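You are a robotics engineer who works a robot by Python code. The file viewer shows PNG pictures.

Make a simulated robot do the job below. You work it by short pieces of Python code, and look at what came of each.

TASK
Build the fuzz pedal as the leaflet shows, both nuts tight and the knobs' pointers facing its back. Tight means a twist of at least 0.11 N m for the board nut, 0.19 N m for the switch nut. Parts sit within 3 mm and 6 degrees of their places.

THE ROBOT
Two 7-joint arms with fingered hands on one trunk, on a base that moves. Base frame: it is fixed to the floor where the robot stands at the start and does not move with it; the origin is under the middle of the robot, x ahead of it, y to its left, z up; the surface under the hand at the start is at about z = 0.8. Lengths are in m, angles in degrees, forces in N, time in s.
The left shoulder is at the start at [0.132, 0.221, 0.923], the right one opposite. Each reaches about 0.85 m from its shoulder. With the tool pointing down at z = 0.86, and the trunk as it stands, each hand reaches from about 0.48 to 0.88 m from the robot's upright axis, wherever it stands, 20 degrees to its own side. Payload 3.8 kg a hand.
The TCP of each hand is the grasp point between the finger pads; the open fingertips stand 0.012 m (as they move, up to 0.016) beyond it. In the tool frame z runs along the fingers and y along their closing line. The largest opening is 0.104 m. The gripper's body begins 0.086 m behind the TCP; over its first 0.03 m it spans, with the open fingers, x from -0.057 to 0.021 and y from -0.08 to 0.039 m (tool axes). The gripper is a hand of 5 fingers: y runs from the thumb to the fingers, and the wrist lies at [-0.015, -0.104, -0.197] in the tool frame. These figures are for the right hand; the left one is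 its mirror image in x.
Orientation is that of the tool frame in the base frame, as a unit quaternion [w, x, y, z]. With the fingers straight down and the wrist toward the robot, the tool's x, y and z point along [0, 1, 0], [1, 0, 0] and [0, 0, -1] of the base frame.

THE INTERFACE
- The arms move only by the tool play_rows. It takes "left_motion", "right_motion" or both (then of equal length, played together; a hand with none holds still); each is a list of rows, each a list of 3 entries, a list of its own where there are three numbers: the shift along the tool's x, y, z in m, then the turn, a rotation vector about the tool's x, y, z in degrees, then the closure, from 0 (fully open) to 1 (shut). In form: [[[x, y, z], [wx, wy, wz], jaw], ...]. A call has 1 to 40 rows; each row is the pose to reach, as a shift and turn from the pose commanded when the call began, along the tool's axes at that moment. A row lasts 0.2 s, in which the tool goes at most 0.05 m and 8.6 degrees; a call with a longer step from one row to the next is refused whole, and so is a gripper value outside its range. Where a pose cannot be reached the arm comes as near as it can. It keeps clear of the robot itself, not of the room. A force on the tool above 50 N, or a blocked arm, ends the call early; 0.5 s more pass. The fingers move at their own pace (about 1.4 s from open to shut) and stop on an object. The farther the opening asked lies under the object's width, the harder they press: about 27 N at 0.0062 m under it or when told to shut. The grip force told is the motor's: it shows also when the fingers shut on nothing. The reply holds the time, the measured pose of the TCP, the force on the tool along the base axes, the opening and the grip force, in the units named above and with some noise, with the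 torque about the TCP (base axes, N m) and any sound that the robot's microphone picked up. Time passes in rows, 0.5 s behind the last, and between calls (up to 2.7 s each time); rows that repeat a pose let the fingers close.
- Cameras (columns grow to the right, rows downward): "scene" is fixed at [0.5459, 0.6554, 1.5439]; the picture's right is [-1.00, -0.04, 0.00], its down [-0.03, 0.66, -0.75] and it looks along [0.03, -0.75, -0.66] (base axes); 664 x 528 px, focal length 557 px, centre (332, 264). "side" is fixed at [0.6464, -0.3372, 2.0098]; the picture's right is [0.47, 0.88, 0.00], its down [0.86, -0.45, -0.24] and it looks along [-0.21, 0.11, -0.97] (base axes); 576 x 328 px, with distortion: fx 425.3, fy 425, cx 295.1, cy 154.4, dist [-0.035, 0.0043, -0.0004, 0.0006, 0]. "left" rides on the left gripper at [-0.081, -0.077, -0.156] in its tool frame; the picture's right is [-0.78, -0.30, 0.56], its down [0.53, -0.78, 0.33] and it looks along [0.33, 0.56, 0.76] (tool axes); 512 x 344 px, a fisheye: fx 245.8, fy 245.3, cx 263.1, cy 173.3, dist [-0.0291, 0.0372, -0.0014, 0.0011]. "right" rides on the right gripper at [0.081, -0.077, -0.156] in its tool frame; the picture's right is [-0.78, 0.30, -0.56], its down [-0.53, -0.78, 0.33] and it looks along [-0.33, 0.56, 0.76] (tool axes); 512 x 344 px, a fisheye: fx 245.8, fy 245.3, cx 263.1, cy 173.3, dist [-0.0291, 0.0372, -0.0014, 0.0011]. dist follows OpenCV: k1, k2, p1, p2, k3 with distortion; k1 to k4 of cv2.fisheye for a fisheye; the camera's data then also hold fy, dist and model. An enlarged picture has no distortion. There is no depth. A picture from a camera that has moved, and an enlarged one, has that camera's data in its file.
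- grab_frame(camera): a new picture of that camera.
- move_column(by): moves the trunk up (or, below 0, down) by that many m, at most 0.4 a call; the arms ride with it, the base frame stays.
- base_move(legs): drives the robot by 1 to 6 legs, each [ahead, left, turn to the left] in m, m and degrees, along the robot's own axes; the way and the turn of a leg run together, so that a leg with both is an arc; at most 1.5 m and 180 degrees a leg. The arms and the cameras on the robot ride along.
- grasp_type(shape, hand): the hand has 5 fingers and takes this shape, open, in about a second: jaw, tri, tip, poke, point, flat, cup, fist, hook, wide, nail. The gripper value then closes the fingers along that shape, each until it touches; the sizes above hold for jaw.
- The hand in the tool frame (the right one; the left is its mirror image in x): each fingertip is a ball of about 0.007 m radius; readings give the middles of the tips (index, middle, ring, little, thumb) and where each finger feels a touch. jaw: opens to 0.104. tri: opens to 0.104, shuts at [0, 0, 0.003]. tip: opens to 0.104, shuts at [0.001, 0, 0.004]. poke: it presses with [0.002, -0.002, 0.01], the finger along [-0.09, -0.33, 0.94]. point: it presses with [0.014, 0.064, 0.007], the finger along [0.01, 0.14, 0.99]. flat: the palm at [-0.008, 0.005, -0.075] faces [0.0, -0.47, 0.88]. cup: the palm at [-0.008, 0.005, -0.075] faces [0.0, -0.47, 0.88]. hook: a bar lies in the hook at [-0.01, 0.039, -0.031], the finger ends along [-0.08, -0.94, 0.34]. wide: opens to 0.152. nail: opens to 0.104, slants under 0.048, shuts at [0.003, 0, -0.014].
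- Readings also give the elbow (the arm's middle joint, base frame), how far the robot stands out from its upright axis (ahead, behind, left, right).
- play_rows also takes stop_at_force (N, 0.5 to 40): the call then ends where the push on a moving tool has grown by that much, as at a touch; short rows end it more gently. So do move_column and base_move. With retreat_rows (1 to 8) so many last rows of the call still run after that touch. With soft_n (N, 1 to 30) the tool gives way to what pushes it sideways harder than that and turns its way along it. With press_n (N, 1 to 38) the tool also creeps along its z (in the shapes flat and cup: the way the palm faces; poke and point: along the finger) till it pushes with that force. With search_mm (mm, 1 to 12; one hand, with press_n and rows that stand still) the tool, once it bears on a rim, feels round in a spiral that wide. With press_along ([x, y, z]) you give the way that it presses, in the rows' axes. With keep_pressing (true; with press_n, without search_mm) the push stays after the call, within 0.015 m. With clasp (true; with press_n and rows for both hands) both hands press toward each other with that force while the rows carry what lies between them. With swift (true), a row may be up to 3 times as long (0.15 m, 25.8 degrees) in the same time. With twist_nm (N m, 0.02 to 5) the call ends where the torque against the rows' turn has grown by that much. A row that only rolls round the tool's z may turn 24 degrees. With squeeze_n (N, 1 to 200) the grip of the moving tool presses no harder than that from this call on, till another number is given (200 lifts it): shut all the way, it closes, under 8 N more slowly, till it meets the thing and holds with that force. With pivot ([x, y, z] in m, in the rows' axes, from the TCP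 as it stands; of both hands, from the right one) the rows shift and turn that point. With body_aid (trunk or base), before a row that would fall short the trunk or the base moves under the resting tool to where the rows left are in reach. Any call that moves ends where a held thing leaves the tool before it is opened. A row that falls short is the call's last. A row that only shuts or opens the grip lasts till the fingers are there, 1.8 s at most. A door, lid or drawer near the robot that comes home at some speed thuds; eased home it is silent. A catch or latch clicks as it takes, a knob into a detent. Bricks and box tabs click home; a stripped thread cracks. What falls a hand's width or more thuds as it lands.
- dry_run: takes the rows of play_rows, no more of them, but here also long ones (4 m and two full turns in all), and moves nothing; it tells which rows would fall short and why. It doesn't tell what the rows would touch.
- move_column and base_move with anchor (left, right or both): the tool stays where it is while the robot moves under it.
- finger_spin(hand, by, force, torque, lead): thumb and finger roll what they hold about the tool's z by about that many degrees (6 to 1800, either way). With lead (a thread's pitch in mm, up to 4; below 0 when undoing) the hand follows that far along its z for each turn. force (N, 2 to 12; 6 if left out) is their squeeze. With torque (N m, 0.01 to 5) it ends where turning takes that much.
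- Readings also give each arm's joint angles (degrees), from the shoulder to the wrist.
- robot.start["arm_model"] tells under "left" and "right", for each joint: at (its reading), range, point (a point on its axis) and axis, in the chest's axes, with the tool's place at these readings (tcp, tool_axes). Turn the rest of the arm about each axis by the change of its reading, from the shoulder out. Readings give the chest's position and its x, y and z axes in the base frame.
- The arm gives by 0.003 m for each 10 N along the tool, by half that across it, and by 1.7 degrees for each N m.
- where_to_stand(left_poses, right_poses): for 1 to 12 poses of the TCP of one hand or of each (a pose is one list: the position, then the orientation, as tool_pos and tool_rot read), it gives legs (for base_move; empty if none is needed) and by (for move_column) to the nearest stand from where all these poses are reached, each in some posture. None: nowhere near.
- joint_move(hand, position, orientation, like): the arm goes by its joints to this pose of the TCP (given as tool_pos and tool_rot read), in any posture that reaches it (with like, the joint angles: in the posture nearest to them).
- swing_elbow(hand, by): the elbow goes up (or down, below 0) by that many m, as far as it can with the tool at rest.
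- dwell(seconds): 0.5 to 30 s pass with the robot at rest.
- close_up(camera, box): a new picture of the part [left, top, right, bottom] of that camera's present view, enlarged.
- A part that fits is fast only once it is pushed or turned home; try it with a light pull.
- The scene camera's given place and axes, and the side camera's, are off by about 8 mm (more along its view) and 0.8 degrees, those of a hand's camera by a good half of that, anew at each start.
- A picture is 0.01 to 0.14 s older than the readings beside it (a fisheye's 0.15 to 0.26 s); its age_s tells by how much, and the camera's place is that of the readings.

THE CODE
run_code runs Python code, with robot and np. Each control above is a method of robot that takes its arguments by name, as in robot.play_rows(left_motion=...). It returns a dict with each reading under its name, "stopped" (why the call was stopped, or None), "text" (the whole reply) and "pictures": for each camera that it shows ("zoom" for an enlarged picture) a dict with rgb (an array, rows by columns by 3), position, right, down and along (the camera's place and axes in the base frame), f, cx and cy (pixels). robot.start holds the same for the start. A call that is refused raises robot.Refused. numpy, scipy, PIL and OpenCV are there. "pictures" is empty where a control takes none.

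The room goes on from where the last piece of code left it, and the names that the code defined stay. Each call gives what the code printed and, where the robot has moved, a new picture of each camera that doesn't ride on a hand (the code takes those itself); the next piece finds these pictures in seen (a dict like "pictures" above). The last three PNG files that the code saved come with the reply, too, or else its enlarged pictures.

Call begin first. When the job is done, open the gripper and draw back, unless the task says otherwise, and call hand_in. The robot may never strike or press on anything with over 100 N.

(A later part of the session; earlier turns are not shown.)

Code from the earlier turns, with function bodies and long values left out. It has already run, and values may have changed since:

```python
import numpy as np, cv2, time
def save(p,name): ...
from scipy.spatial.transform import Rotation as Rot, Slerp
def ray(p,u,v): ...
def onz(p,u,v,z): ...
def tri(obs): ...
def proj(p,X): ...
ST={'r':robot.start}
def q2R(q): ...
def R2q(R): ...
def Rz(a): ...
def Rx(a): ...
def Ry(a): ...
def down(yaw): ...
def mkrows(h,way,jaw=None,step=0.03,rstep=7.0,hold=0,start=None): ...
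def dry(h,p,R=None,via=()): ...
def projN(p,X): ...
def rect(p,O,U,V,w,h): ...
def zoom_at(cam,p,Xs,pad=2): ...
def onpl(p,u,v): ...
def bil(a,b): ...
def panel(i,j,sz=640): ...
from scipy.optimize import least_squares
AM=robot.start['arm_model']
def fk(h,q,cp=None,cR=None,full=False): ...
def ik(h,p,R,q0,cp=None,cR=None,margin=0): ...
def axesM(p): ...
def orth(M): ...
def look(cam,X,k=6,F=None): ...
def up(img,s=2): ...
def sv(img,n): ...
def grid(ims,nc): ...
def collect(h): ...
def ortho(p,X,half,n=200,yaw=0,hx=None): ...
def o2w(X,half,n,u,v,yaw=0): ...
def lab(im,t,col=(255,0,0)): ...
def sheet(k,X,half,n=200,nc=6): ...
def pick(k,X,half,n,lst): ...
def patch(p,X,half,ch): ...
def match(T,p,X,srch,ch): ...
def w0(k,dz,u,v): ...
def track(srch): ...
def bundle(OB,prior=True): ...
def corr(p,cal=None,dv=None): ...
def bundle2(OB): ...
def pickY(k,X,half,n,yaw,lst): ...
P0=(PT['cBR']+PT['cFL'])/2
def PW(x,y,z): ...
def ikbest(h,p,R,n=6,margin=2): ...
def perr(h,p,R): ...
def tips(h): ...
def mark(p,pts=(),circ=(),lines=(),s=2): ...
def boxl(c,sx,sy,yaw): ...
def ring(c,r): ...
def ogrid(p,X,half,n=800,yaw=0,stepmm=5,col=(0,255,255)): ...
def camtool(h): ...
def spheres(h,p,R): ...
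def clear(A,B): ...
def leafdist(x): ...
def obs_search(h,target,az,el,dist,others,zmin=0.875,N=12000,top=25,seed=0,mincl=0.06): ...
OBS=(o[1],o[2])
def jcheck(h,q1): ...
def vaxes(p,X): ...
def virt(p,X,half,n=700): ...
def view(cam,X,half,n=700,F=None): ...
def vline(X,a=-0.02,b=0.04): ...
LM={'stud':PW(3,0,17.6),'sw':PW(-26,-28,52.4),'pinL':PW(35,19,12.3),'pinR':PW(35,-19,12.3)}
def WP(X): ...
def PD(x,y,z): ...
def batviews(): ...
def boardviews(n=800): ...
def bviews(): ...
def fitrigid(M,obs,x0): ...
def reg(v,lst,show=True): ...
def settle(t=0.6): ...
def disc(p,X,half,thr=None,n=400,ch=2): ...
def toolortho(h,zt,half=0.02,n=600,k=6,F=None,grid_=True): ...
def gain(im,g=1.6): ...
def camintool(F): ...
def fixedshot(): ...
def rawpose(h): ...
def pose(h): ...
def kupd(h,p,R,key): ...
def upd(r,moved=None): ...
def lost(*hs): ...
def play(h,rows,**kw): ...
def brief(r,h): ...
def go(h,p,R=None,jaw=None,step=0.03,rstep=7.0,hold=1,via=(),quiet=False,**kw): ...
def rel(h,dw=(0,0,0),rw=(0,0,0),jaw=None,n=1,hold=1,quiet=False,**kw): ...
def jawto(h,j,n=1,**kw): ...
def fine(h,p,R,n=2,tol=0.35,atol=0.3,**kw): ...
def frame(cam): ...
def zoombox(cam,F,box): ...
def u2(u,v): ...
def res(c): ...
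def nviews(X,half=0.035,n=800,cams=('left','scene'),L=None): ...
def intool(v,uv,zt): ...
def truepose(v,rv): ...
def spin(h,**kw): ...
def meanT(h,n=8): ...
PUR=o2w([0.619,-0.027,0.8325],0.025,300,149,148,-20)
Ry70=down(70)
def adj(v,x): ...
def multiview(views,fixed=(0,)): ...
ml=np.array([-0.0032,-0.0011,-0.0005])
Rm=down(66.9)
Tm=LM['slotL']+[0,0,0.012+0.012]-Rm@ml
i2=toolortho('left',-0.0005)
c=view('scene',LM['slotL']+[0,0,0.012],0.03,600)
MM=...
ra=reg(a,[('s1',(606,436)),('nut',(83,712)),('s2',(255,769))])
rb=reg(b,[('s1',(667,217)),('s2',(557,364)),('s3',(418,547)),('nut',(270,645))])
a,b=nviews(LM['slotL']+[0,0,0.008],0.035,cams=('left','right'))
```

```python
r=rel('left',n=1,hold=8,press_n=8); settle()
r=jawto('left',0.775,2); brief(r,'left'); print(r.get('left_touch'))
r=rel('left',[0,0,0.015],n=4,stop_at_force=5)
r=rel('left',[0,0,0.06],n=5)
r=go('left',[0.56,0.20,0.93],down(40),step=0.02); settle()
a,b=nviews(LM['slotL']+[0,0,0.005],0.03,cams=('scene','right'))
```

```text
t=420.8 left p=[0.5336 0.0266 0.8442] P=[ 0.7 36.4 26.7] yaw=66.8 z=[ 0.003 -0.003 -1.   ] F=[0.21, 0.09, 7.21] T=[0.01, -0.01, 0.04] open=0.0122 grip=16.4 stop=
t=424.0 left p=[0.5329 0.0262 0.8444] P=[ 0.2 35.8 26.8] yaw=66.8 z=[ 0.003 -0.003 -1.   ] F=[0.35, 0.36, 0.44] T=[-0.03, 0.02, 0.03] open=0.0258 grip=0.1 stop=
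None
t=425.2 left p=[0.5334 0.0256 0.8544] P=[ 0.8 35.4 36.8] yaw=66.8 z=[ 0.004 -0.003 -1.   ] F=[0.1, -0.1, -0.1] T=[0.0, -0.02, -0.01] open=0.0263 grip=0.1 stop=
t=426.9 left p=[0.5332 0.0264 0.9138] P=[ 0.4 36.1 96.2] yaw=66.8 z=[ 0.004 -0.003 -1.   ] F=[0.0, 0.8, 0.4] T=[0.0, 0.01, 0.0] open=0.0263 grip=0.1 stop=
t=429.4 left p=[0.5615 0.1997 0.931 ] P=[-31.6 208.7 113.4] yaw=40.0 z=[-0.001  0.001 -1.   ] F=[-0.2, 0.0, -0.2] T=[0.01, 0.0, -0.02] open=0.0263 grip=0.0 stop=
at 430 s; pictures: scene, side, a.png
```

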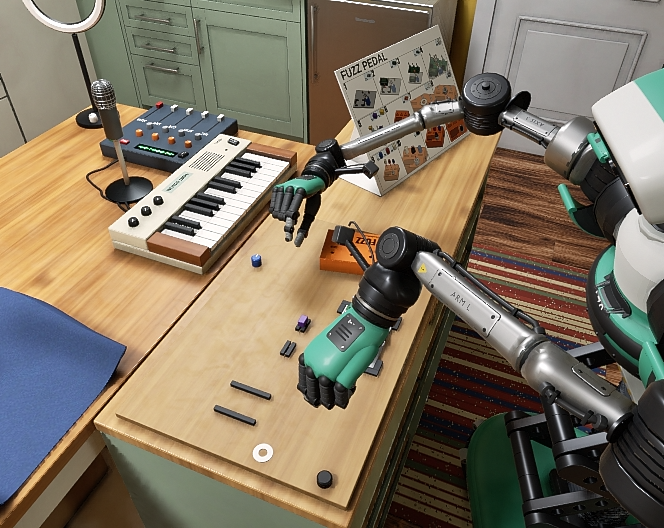

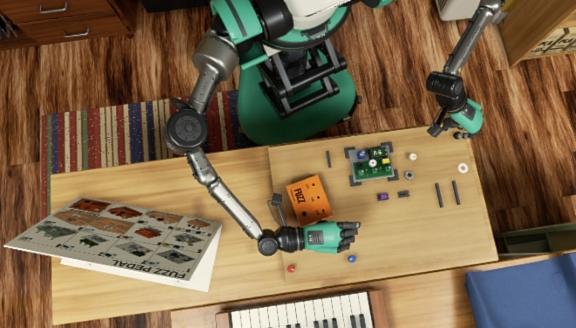

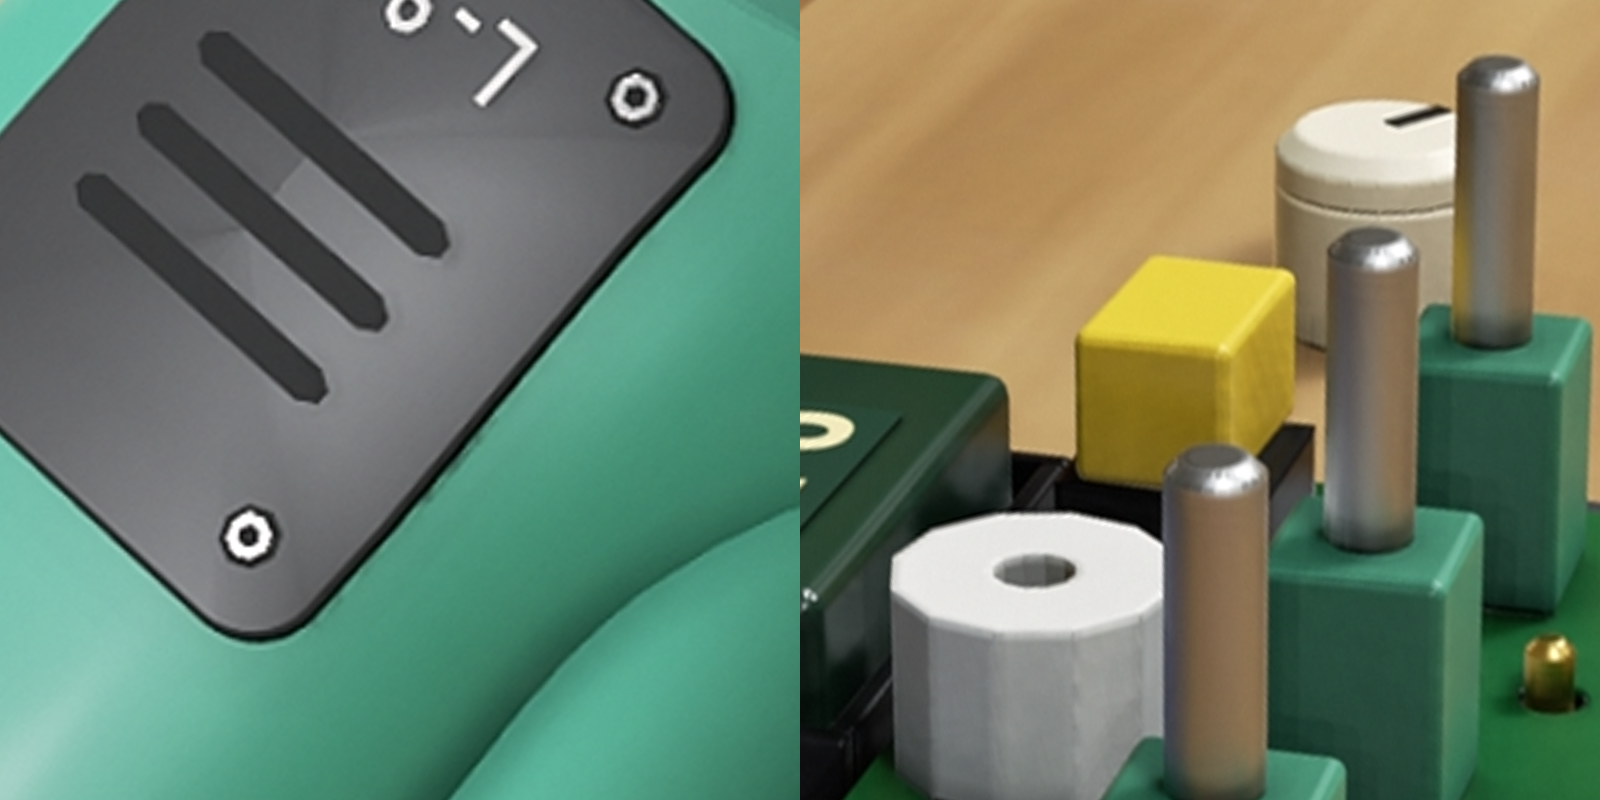

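```python
oth=[spheres('right',LM['slotR']+[0,0,z],Ry70) for z in (0.012,0.07)]+[spheres('right',PUR+[0,0,z],Ry70) for z in (0.0,0.07)]
res=obs_search('left',LM['slotR']+[0,0,0.01],(100,125),(22,36),(0.24,0.38),oth,N=25000)
for X in (PUR,LM['slotR']+[0,0,0.012]): print(ikbest('right',X,Ry70))
print(dry('right',LM['slotR']+[0,0,0.012],Ry70,via=[([0.63,-0.10,0.93],Ry70),(PUR,Ry70),(PUR+[0,0,0.07],Ry70)]).split('\n')[0])
```

```text
cam [0.39  0.153 0.943] tcp [0.566 0.087 0.901] z [ 0.55 -0.48 -0.69] uv [-147.  -23.] clear 0.063 q [ 95.  73. -89. 124.   2.  -5.  73.] elbow [0.21 0.49 1.  ]
cam [0.387 0.138 0.952] tcp [0.575 0.109 0.921] z [ 0.68 -0.29 -0.68] uv [-182.  -52.] clear 0.081 q [ 121.   73. -113.  130.   -6.  -21.   80.] elbow [0.2  0.49 1.04]
cam [0.399 0.133 0.977] tcp [0.573 0.11  0.9  ] z [ 0.51 -0.45 -0.74] uv [-190.    9.] clear 0.087 q [ 117.   73. -110.  129.   -0.  -23.   99.] elbow [0.2  0.49 1.03]
cam [0.404 0.151 0.954] tcp [0.586 0.11  0.908] z [ 0.58 -0.48 -0.65] uv [-197.   -7.] clear 0.083 q [ 97.  74. -92. 124. -25. -14. 109.] elbow [0.2  0.49 1.01]
(array([ 139.,   22., -145.,   85., -162.,  -28.,  -88.]), np.float64(44.7))
(array([ 149.,   35., -145.,  115., -162.,   -9.,  -94.]), np.float64(58.5))
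right hand would fall short: row 2, 3, 4, 5, 6, 7, 8 (row 2: joint 3, 5 at its end (1 is at the shoulder); short by 0.007 m and 7.0 degrees; another posture of the arm reaches the last pose; with body_aid the robot looks for a place from which the rows are in reach)
at 430 s; pictures: scene, side
```

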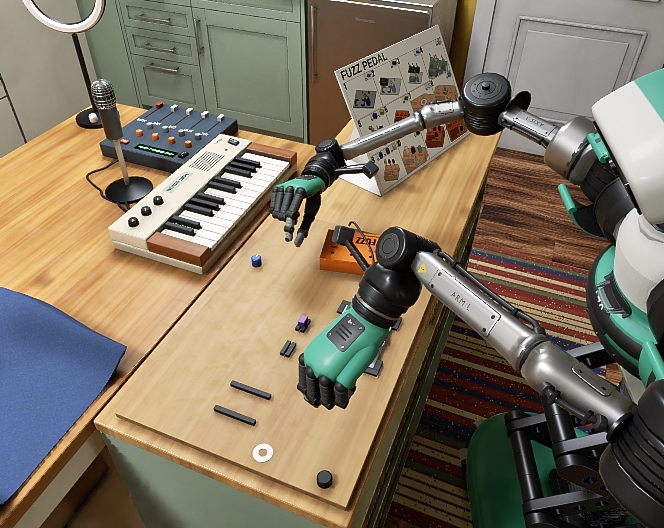

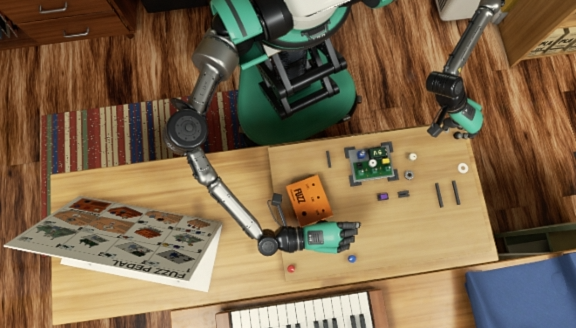

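```python
def ikm(h,p,R,q0,cp=None,cR=None,w=0.15):
    rg=np.array(AM[h]['range']); lo,hi=rg[:,0],rg[:,1]; p=np.array(p,float)
    def f(q):
        pp,RR=fk(h,q,cp,cR); m=np.minimum(q-lo,hi-q)
        return np.r_[(pp-p)*1000,np.degrees(Rot.from_matrix(RR.T@R).as_rotvec())*3,np.maximum(0,30-m)*w*0.3]
    s=least_squares(f,np.clip(q0,lo+.5,hi-.5),bounds=(lo,hi),max_nfev=40)
    return s.x,np.linalg.norm(s.fun[:6]),np.minimum(s.x-lo,hi-s.x).min()
def postures(h,p,R,n=14,seed=0):
    rng=np.random.default_rng(seed); rg=np.array(AM[h]['range']); out=[]
    for i in range(n):
        q0=np.r_[rng.uniform(40,150),rng.uniform(10,80),rng.uniform(-130,-30),rng.uniform(60,120),rng.uniform(rg[4:,0],rg[4:,1])]
        q,e,m=ikm(h,p,R,q0)
        if e<1 and not any(np.abs(q[4:]-o[0][4:]).max()<50 for o in out): out.append((q,m))
    for q,m in out: print('  ',q.round(),'margin',round(m),'elbow',fk(h,q,full=True)[2][3].round(2))
    return out
for nm,h,X,yaw in [('pur','right',PUR,70),('slot','right',LM['slotR']+[0,0,0.012],70),('slot','left',LM['slotR']+[0,0,0.012],-110),('pur','left',PUR,-110),('case','right',[0.535,-0.22,0.84],82),('caseplace','right',PW(0,0,30),-20)]:
    print(nm,h,yaw); postures(h,X,down(yaw))
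```

```text
pur right 70
   [ 126.   28. -118.   79.  -47.   44.  143.] margin 29 elbow [ 0.35 -0.33  1.1 ]
   [  74.   15.  -35.   79. -116.   88.  150.] margin 22 elbow [ 0.34 -0.28  0.89]
   [101.  31. -81.  79. 100. -61. -26.] margin 54 elbow [ 0.35 -0.35  1.  ]
slot right 70
   [ 143.   39. -130.  109.  -52.   33.  156.] margin 16 elbow [ 0.29 -0.39  1.15]
   [  61.   24.  -31.  109. -115.   95.  163.] margin 9 elbow [ 0.3  -0.33  0.85]
   [101.  48. -80. 109.  94. -60. -10.] margin 35 elbow [ 0.31 -0.42  1.01]
slot left -110
   [ 129.   21. -117.   84.  -31.   56.  110.] margin 30 elbow [0.36 0.3  1.12]
   [ 88.  20. -62.  84. -82.  85. 130.] margin 30 elbow [0.36 0.3  0.95]
   [ 118.   24. -102.   84.  132.  -63.  -61.] margin 32 elbow [0.37 0.31 1.07]
pur left -110
   [111.   8. -98.  43. -46.  79. 101.] margin 31 elbow [0.38 0.23 1.04]
   [111.   8. -98.  43. 134. -79. -79.] margin 30 elbow [0.38 0.23 1.04]
case right 82
   [ 126.   63. -112.   96.  -50.   63.  120.] margin 35 elbow [ 0.24 -0.47  1.07]
   [ 96.  64. -75.  96. 115. -73. -53.] margin 42 elbow [ 0.24 -0.47  1.  ]
caseplace right -20
   [ 127.   21. -106.  110. -110.   87.  -70.] margin 28 elbow [ 0.36 -0.3   1.12]
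   [ 143.   15. -121.  110.   81.  -73.  113.] margin 26 elbow [ 0.33 -0.27  1.19]
   [  44.  -21.  -30.  110.  144.  115. -149.] margin 0 elbow [ 0.23 -0.1   0.8 ]
at 430 s; pictures: none, as the robot has not moved
```

```python
go('left',[0.52,0.36,1.0],down(10),step=0.03)
go('right',OBS[0]+[0.0,0.02,0.20],OBS[1],step=0.025); print(ST['r']['right_joint angles'])
pe=np.array([0.60,-0.08,1.02]); q1,e,m=ikm('right',pe,Ry70,np.array([101,35,-81,85,100,-70,-26.])); print(q1.round(),e,m)
jcheck('right',q1)
```

```text
t=432.3 left p=[0.5217 0.3606 1.0002] P=[-123.5  346.7  182.6] yaw=10.0 z=[ 0. -0. -1.] F=[0.8, -0.5, -0.4] T=[0.01, 0.04, 0.02] open=0.0263 grip=0.0 stop=
t=434.8 right p=[ 0.659  -0.0881  1.1062] P=[157.6 -29.2 288.6] yaw=55.3 z=[ 0.164  0.747 -0.645] F=[-1.0, 0.7, -0.7] T=[0.03, -0.01, 0.0] open=0.021 grip=0.1 stop=
[141.6, 41.9, -125.8, 70.6, -156.2, -49.0, -77.0]
[113.  33. -65.  76. 104. -85. -24.] 5.819157167147717e-13 30.0
0.0 [ 0.667 -0.1    1.098] low 1.073 leaf 0.189 other 0.366
0.17 [ 0.631 -0.085  1.274] low 1.082 leaf 0.229 other 0.351
0.33 [ 0.648 -0.196  1.379] low 1.093 leaf 0.244 other 0.416
0.5 [ 0.713 -0.322  1.335] low 1.106 leaf 0.222 other 0.39
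0.67 [ 0.761 -0.341  1.178] low 1.06 leaf 0.229 other 0.371
0.83 [ 0.727 -0.227  1.035] low 1.017 leaf 0.219 other 0.36
1.0 [ 0.6  -0.08  1.02] low 1.003 leaf 0.21 other 0.305
at 435 s; pictures: scene, side
```

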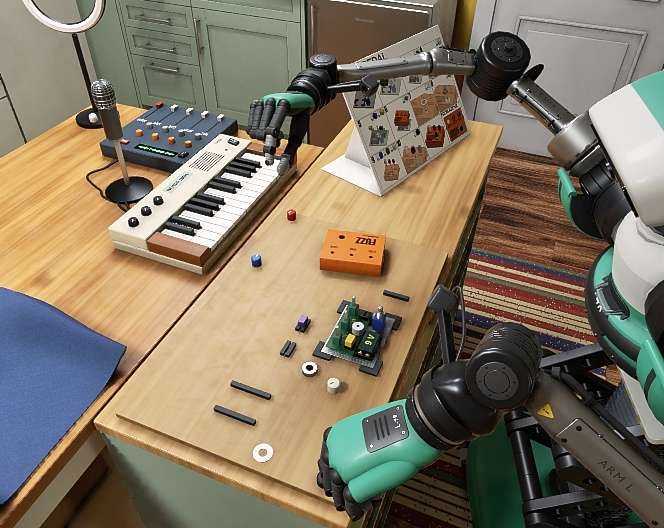

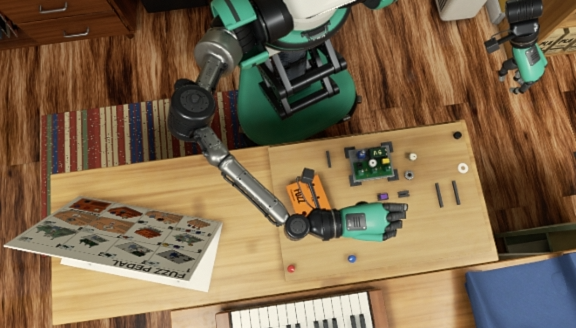

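```python
def jmove(h,p,R,q):
    r=robot.joint_move(hand=h,position=list(map(float,p)),orientation=R2q(R),like=list(map(float,q))); lost(h); upd(r); brief(r,h); print(r[h+'_joint angles']); return r
r=jmove('right',pe,Ry70,q1)
print(dry('right',LM['slotR']+[0,0,0.012],Ry70,via=[(PUR+[0,0,0.07],Ry70),(PUR,Ry70),(PUR+[0,0,0.07],Ry70),(LM['slotR']+[0,0,0.07],Ry70)]).split('\n')[0])
o=res[3][0]; OBL=(o[1],o[2])
print(dry('left',*OBL,via=[(OBL[0]+[0,0.08,0.07],OBL[1])]).split('\n')[0])
```

```text
t=440.6 right p=[ 0.6022 -0.0808  1.0258] P=[101.5 -41.5 208.2] yaw=69.8 z=[ 0.011  0.048 -0.999] F=[-0.9, 0.2, 0.8] T=[0.01, 0.01, 0.04] open=0.021 grip=0.0 stop=
[109.9, 32.5, -61.2, 73.9, 101.5, -86.5, -25.8]
every row is in reach
every row is in reach
at 441 s; pictures: scene, side
```

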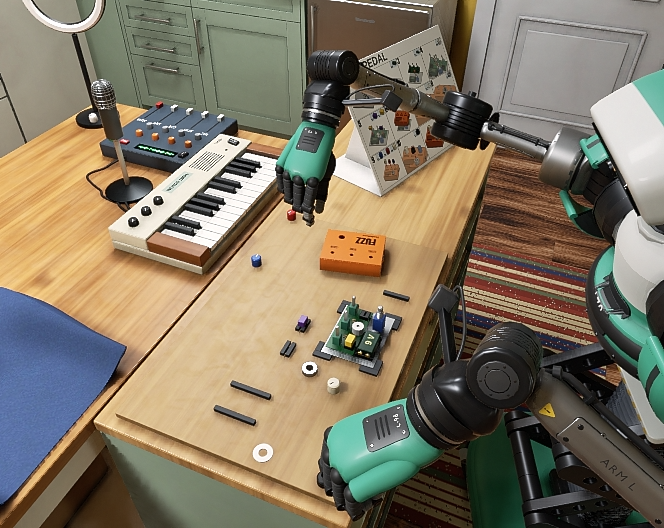

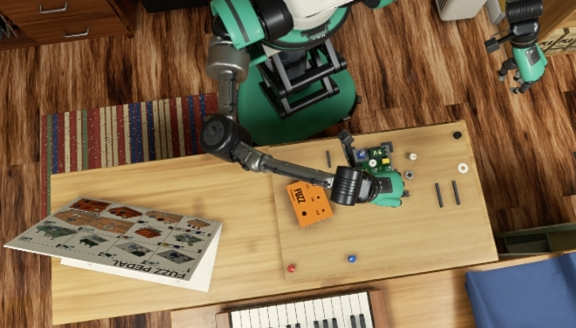

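```python
settle(1.0)
r=go('left',OBL[0]+[0,0.08,0.07],OBL[1],step=0.02,rstep=4,jaw=0.8); print(r['left_joint angles'],r['left_elbow'])
r=go('left',OBL[0]+[0,0.015,0.0],OBL[1],step=0.015); print(r['left_joint angles'],r['left_elbow'])
go('right',PUR+[0,0,0.03],Ry70,via=[(PUR+[0,0,0.09],Ry70)],step=0.015,jaw=0.70); settle(); fine('right',PUR+[0,0,0.03],Ry70); settle()
F=frame('right'); z=look('right',PUR,6,F); sv(ogrid(z,PUR,0.03,600,70),'a.png')
sv(up(frame('left')['rgb']),'b.png')
```

```text
t=447.5 left p=[0.5842 0.19   0.978 ] P=[ -6.9 207.3 160.4] yaw=-36.6 z=[ 0.582 -0.481 -0.655] F=[-0.7, -0.1, 0.1] T=[0.0, -0.01, 0.02] open=0.0203 grip=0.1 stop=
[34.1, 51.8, -1.4, 122.0, 76.4, -38.6, -8.6] [0.1764, 0.4479, 0.8611]
t=449.4 left p=[0.586  0.1241 0.9087] P=[ 17.1 145.9  91.1] yaw=-36.5 z=[ 0.584 -0.484 -0.652] F=[0.5, 0.6, 0.5] T=[0.01, 0.03, -0.04] open=0.0203 grip=0.1 stop=
[30.4, 41.2, -11.5, 123.3, 58.0, -33.7, -5.3] [0.1726, 0.4075, 0.8124]
t=453.1 right p=[ 0.619  -0.0258  0.8627] P=[98.8 15.9 45.1] yaw=70.0 z=[ 0.002  0.001 -1.   ] F=[0.4, -0.3, 0.6] T=[0.0, 0.02, -0.02] open=0.0309 grip=0.1 stop=
  fine err [-0.4 -0.2  0.1] 0.06
at 456 s; pictures: scene, side, a.png, b.png
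```

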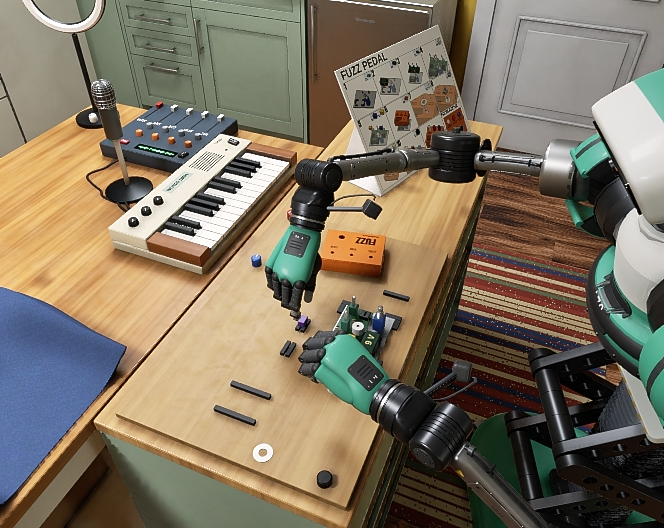

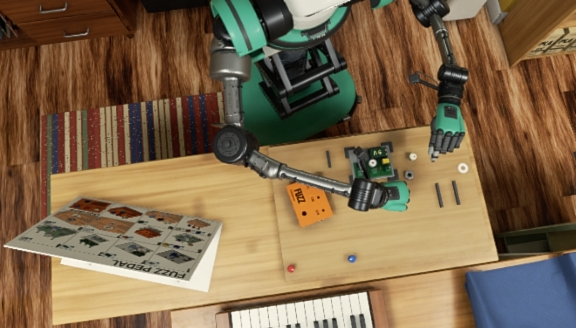

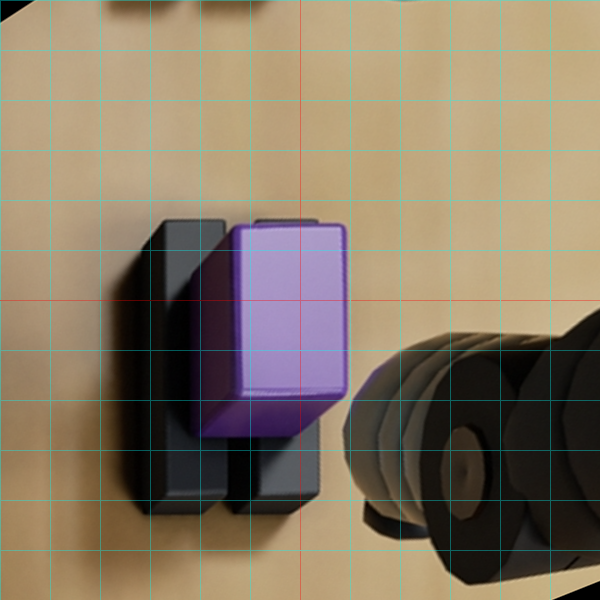

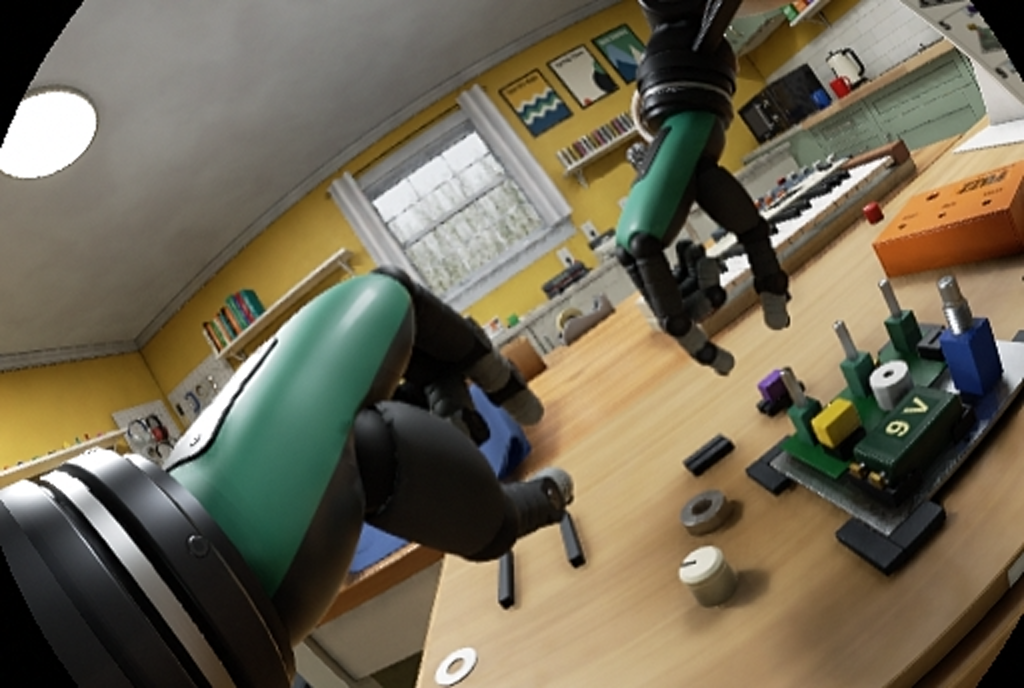

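```python
Gy=o2w(PUR,0.03,600,296,305,70); Gy[2]=0.8320
go('right',Gy,Ry70,step=0.005,stop_at_force=3); settle(); fine('right',Gy,Ry70); print(ST['r'].get('right_touch'))
r=jawto('right',1.0,4,squeeze_n=11); brief(r,'right'); print(r['right_fingertips'],r.get('right_touch')); settle()
def toolortho(h,zt,half=0.02,n=600,k=6,F=None,grid_=True):
    F=F or frame(h); p,R=F['tool']; X=p+R@[0,0,zt]; z=look(h,X,k,F); ex,ey=R[:,0],R[:,1]
    im=np.ascontiguousarray(rect(z,X+ey*half+ex*half,-2*half*ex,-2*half*ey,n,n)); s=n/(2*half*1000); ov=im.copy()
    for j in range(-int(half*200),int(half*200)+1):
        c=int(round(n/2-0.5+j*5*s)); col=(255,0,0) if j==0 else (0,255,255)
        cv2.line(ov,(c,0),(c,n),col,1); cv2.line(ov,(0,c),(n,c),col,1)
    return cv2.addWeighted(ov,0.35,im,0.65,0) if grid_ else im
i1=toolortho('right',0.0)
r=rel('right',[0,0,0.012],n=5); r=rel('right',[0,0,0.045],n=4); settle()
i2=toolortho('right',0.0); sv(np.hstack([i1,i2]),'a.png')
p,R=pose('right'); v=view('left',p+[0,0,-0.008],0.03,700); sv(v['rgb'],'b.png')
```

```text
t=457.9 right p=[ 0.6187 -0.0276  0.8321] P=[99.1 14.2 14.5] yaw=69.9 z=[ 0.001  0.001 -1.   ] F=[0.6, 1.2, -0.9] T=[-0.03, 0.0, 0.02] open=0.0309 grip=0.1 stop=
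  fine err [-0.1 -0.2  0.1] 0.08
None
t=460.6 right p=[ 0.6187 -0.0276  0.8321] P=[99.1 14.2 14.5] yaw=69.9 z=[ 0.001  0.001 -1.   ] F=[-0.06, 0.03, -0.19] T=[0.02, 0.0, -0.02] open=0.0161 grip=11.1 stop=
[[0.0015, 0.0118, 0.004], [-0.0091, -0.003, -0.0565], [-0.0247, -0.0059, -0.0638], [-0.037, -0.0066, -0.0699], [0.0002, -0.0143, 0.002]] [[0.0012, 0.0079, 0.0024], None, None, None, [0.0001, -0.0101, 0.0019]]
t=462.6 right p=[ 0.6188 -0.0278  0.8444] P=[99.3 14.1 26.8] yaw=70.0 z=[ 0.001  0.001 -1.   ] F=[-0.9, -0.2, 0.3] T=[0.01, -0.01, -0.01] open=0.0161 grip=11.3 stop=
t=464.1 right p=[ 0.6188 -0.0279  0.8893] P=[99.3 13.9 71.7] yaw=70.0 z=[-0.     0.001 -1.   ] F=[0.5, 0.3, 0.0] T=[0.01, -0.01, 0.0] open=0.0161 grip=11.0 stop=
at 465 s; pictures: scene, side, a.png, b.png
```

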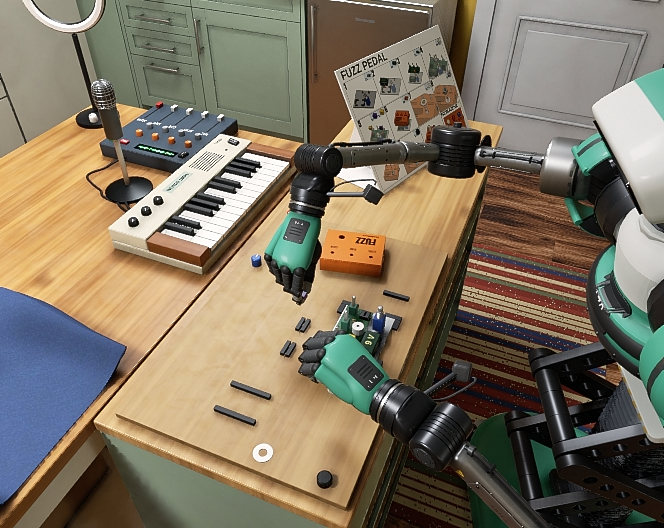

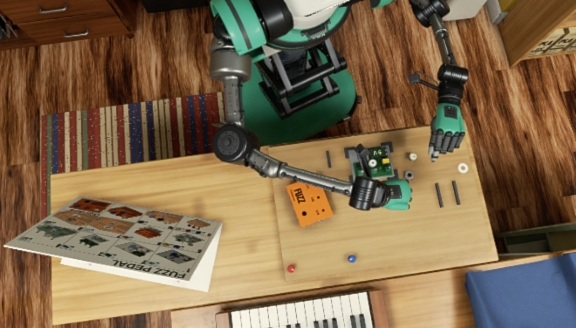

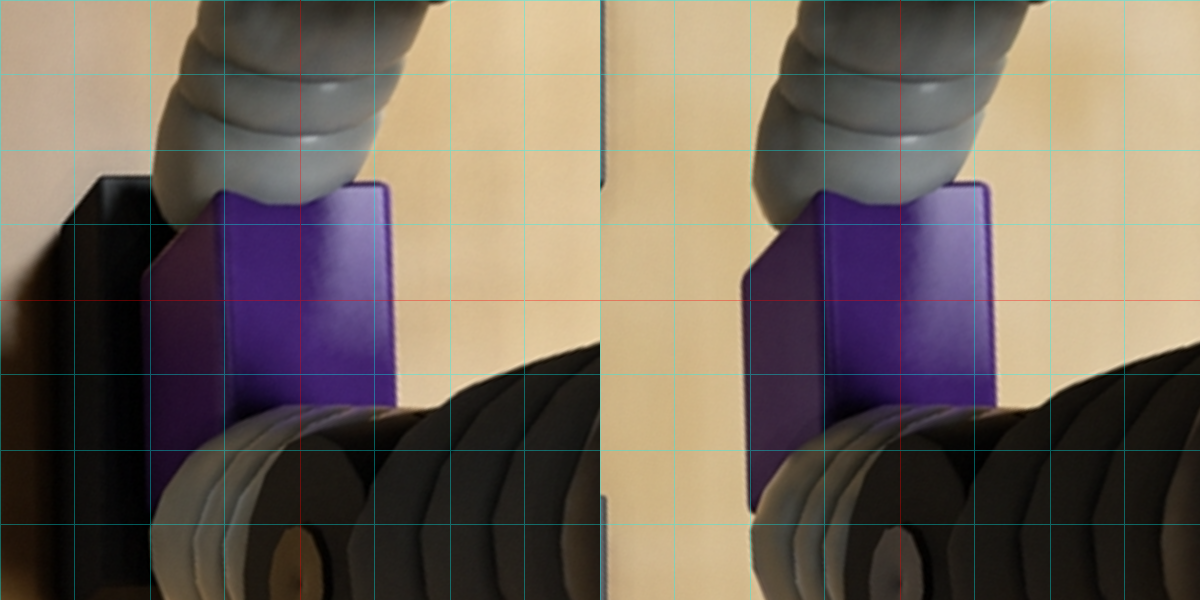

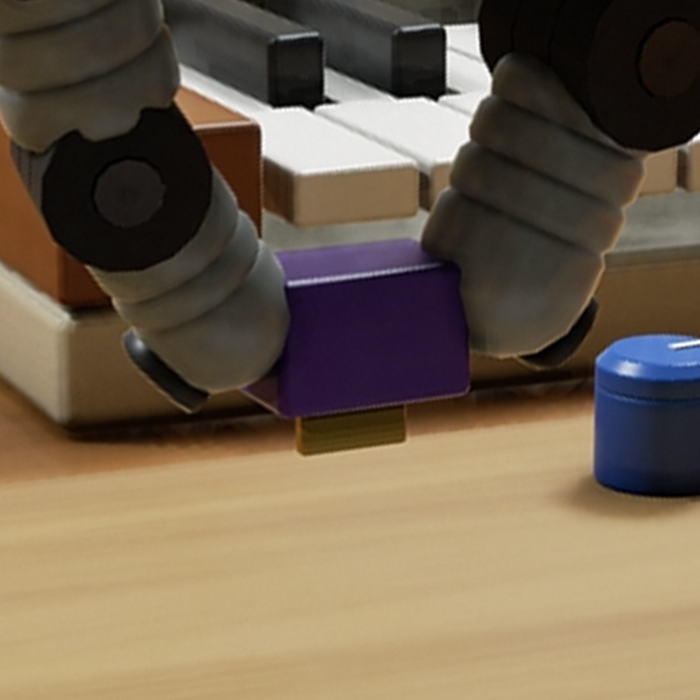

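```python
ml=np.array([-0.0005,-0.0011,0.0]); Rm=down(67.9)
Tm=LM['slotR']+[0,0,0.012+0.012]-Rm@ml
go('right',Tm+[0,0,0.03],Rm,via=[([0.615,-0.028,0.905],None),(Tm+[0,0,0.048],Rm)],step=0.02)
go('right',Tm,Rm,step=0.006,stop_at_force=3); settle(); fine('right',Tm,Rm); settle(); print(ST['r'].get('right_touch'))
a,b=nviews(LM['slotR']+[0,0,0.016],0.04,cams=('right','left'),L=[vline(LM['slotR'],0,0.03)])
```

```text
t=466.8 right p=[ 0.511  -0.042   0.8873] P=[  2.7 -35.8  69.7] yaw=68.0 z=[-0.    -0.002 -1.   ] F=[-1.0, 0.4, 0.7] T=[-0.03, 0.0, 0.0] open=0.0161 grip=11.0 stop=
t=468.5 right p=[ 0.5118 -0.0426  0.8571] P=[  3.6 -36.1  39.6] yaw=68.0 z=[-0.    -0.001 -1.   ] F=[0.7, 0.0, 0.8] T=[0.02, -0.01, 0.01] open=0.0132 grip=11.3 stop=
  fine err [-0.2  0.  -0.1] 0.15
[[0.0017, 0.0081, 0.004], None, None, None, [0.0018, -0.0088, 0.004]]
at 470 s; pictures: scene, side, a.png
```

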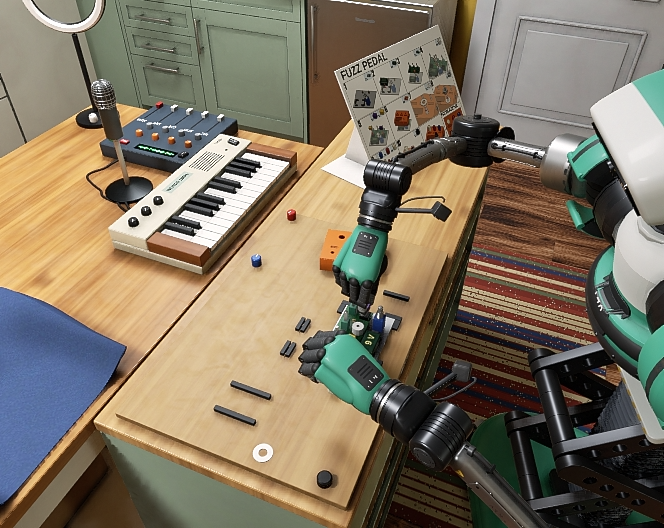

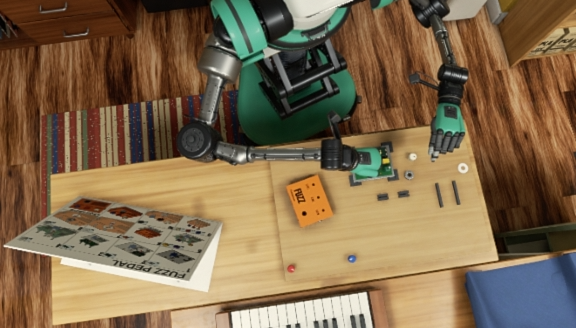

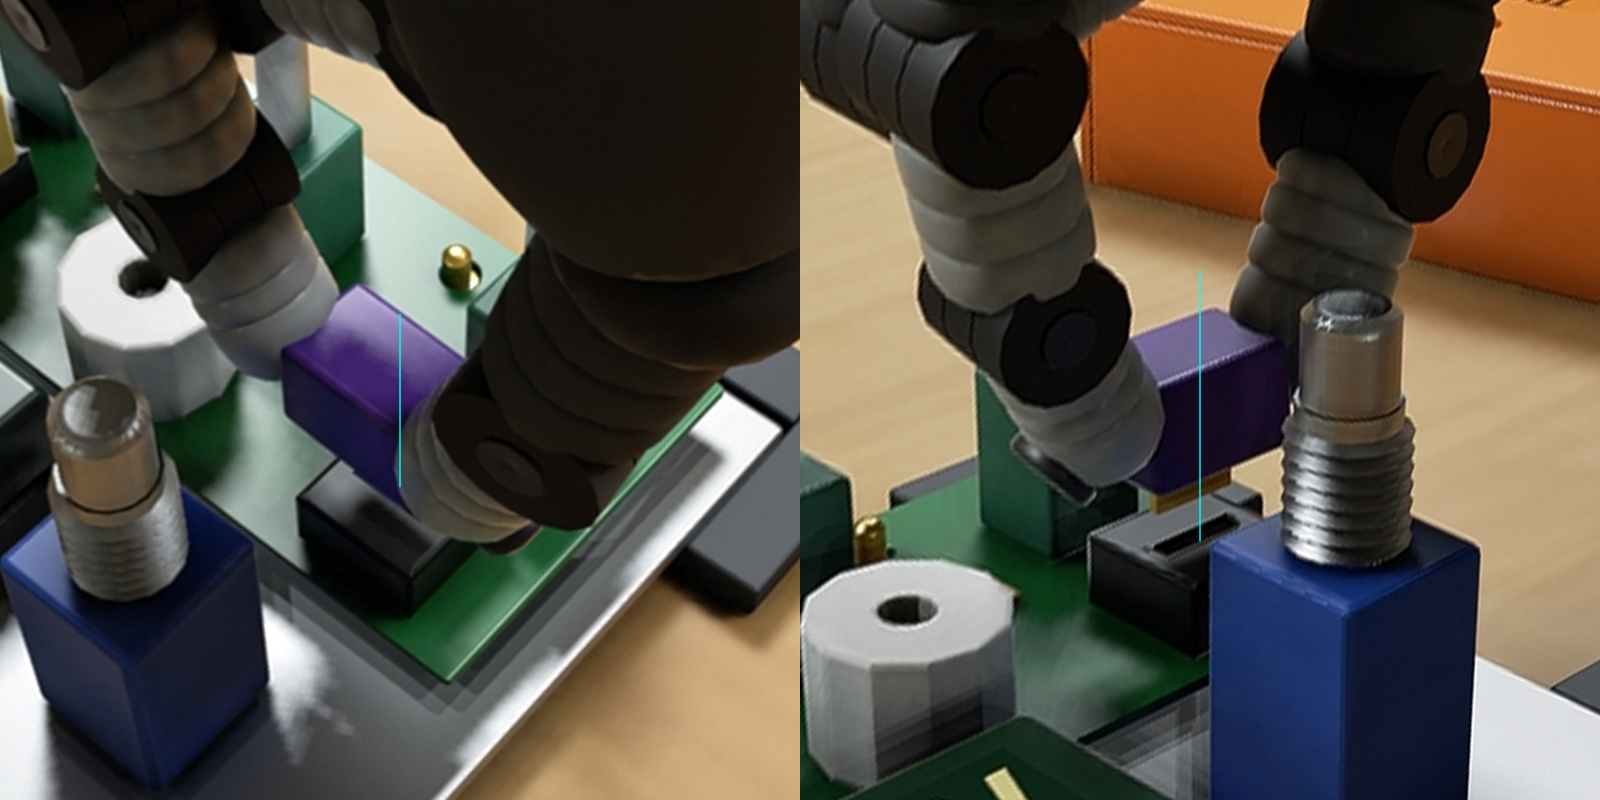

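```python
ra=reg(a,[('sw',(97,406)),('nut',(144,275)),('pinR',(457,253)),('bFR',(448,682)),('cBR',(783,431))]); rb=reg(b,[('sw',(550,304)),('nut',(107,608)),('slotR',(398,535))])
x=fitrigid(MM,[(ra,[('tBL',(358,286)),('tFL',(286,347)),('bFL',(286,413))]),(rb,[('tBR',(416,310)),('tFR',(485,341)),('bFL',(358,489))])],[4,-37,39,0,0,0])
Rb_=Rot.from_rotvec(np.radians(x[3:])).as_matrix(); bl=x[:3]+Rb_@[0,0,-16]; print('blade',bl,WP(LM['slotR']))
```

```text
reg [[3.1, -0.9], [-2.2, -0.5], [-2.9, 0.7], [1.3, -1.0], [0.1, 2.1]] [-0.6 -1.2 -0.6 -0.6  0.4  0.4]
  reg [[0.7, -2.1], [0.2, -0.5], [-1.0, 2.4]] [ 0.4  0.3 -0.3 -0.   0.1 -0.7]
pose [  3.25 -35.67  37.01   2.12   0.68  -0.49] res [[3.0, -5.0], [-1.0, -0.0], [0.0, -1.0], [-2.0, 0.0], [6.0, 0.0], [3.0, 4.0]]
blade [  3.0601 -35.0804  21.0215] [  3.6128 -37.3659  15.1609]
at 470 s; pictures: none, as the robot has not moved
```

```python
rel('right',PD(0.5,-1.6,-2.5),n=2,quiet=True); settle()
b1=view('left',LM['slotR']+[0,0,0.006],0.02,600)
r=rel('right',PD(0,0,-9.5),n=10,stop_at_force=3); settle(); brief(ST['r'],'right'); print(ST['r'].get('right_touch'))
b2=view('left',LM['slotR']+[0,0,0.006],0.02,600); sv(np.hstack([gain(b1['rgb']),gain(b2['rgb'])]),'a.png')
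```

```text
extra: {'heard': 'snap'}
t=474.4 right p=[ 0.5109 -0.0446  0.8445] P=[  3.5 -38.3  26.9] yaw=67.6 z=[-0.     0.001 -1.   ] F=[-0.7, -0.1, 2.8] T=[0.04, 0.01, 0.02] open=0.0142 grip=11.4 stop=
t=475.1 right p=[ 0.5109 -0.0446  0.8445] P=[  3.5 -38.3  26.9] yaw=67.6 z=[-0.     0.001 -1.   ] F=[-0.68, 0.32, 2.94] T=[0.01, -0.02, -0.03] open=0.0143 grip=11.1 stop=
[[0.0023, 0.0091, 0.0037], None, None, None, [0.0004, -0.0089, 0.0023]]
at 475 s; pictures: scene, side, a.png
```

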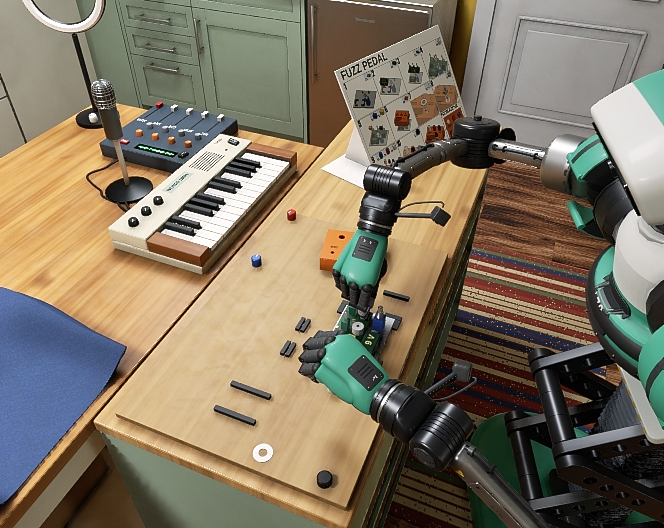

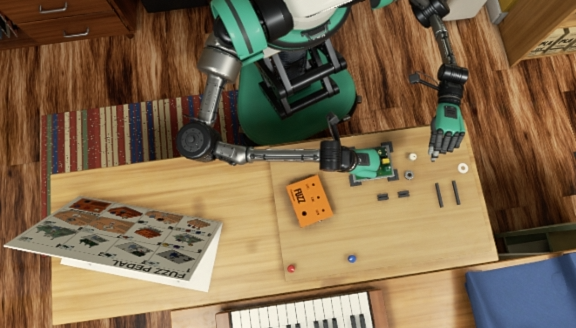

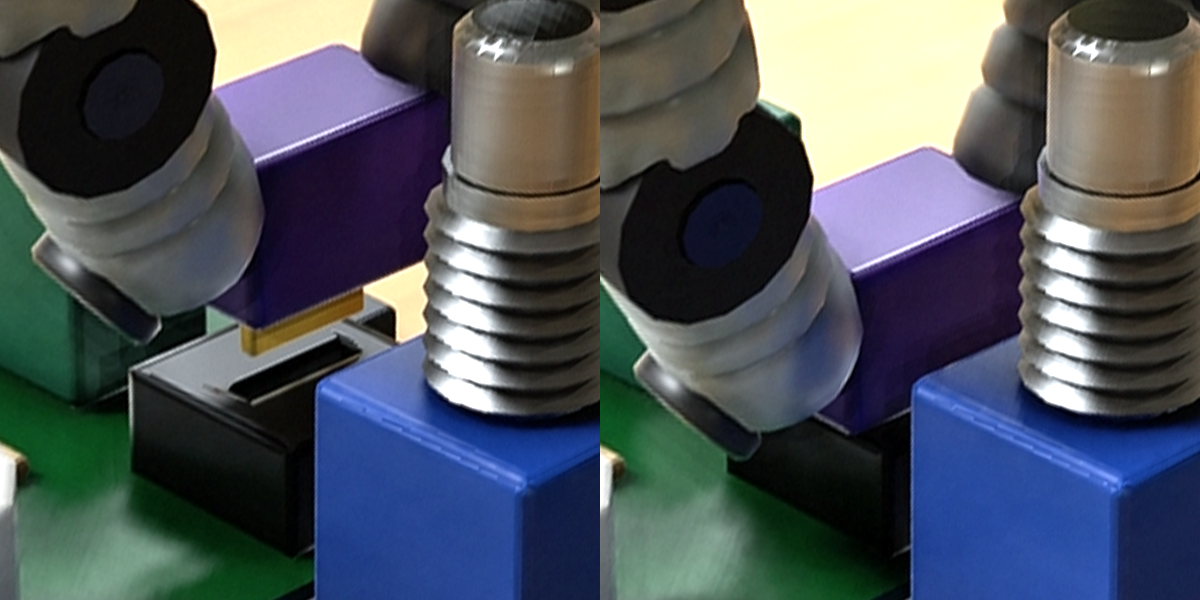

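```python
r=rel('right',n=1,hold=7,press_n=7); settle()
r=jawto('right',0.775,2); brief(r,'right'); print(r.get('right_touch'))
r=rel('right',[0,0,0.015],n=4,stop_at_force=5)
r=rel('right',[0,0,0.075],n=6)
r=go('right',[0.60,-0.21,0.97],down(70),step=0.02); settle()
a=view('left',PW(0,0,20),0.06,900); sv(a['rgb'],'a.png')
CC=np.array([0.537,-0.222,0.8429]); F=frame('right'); z=look('right',CC,2.5,F); sv(ogrid(z,CC,0.08,1120,82,10),'b.png'); ZC=z
```

```text
t=476.9 right p=[ 0.511  -0.0451  0.8442] P=[  3.7 -38.7  26.6] yaw=67.6 z=[ 0.003  0.007 -1.   ] F=[-0.97, 0.3, 5.87] T=[0.02, -0.01, 0.01] open=0.0147 grip=10.9 stop=
t=479.9 right p=[ 0.5113 -0.0454  0.8444] P=[  4.  -39.   26.8] yaw=67.6 z=[ 0.004  0.007 -1.   ] F=[-0.38, 0.74, 0.16] T=[-0.02, -0.02, 0.0] open=0.0235 grip=0.1 stop=
None
t=481.1 right p=[ 0.5113 -0.0442  0.8561] P=[  3.7 -37.8  38.5] yaw=67.5 z=[-0.001  0.003 -1.   ] F=[-0.1, -0.3, -0.1] T=[0.04, -0.03, -0.02] open=0.0238 grip=0.0 stop=
t=482.6 right p=[ 0.5106 -0.0449  0.9312] P=[  3.2 -38.7 113.6] yaw=67.5 z=[-0.001  0.002 -1.   ] F=[-0.7, 0.7, -0.1] T=[0.03, 0.01, 0.0] open=0.0238 grip=0.1 stop=
t=484.9 right p=[ 0.6013 -0.2094  0.9699] P=[ 144.3 -162.8  152.3] yaw=70.1 z=[-0.003 -0.002 -1.   ] F=[0.5, 0.4, -0.1] T=[-0.03, 0.04, -0.01] open=0.0238 grip=0.1 stop=
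at 486 s; pictures: scene, side, a.png, b.png
```

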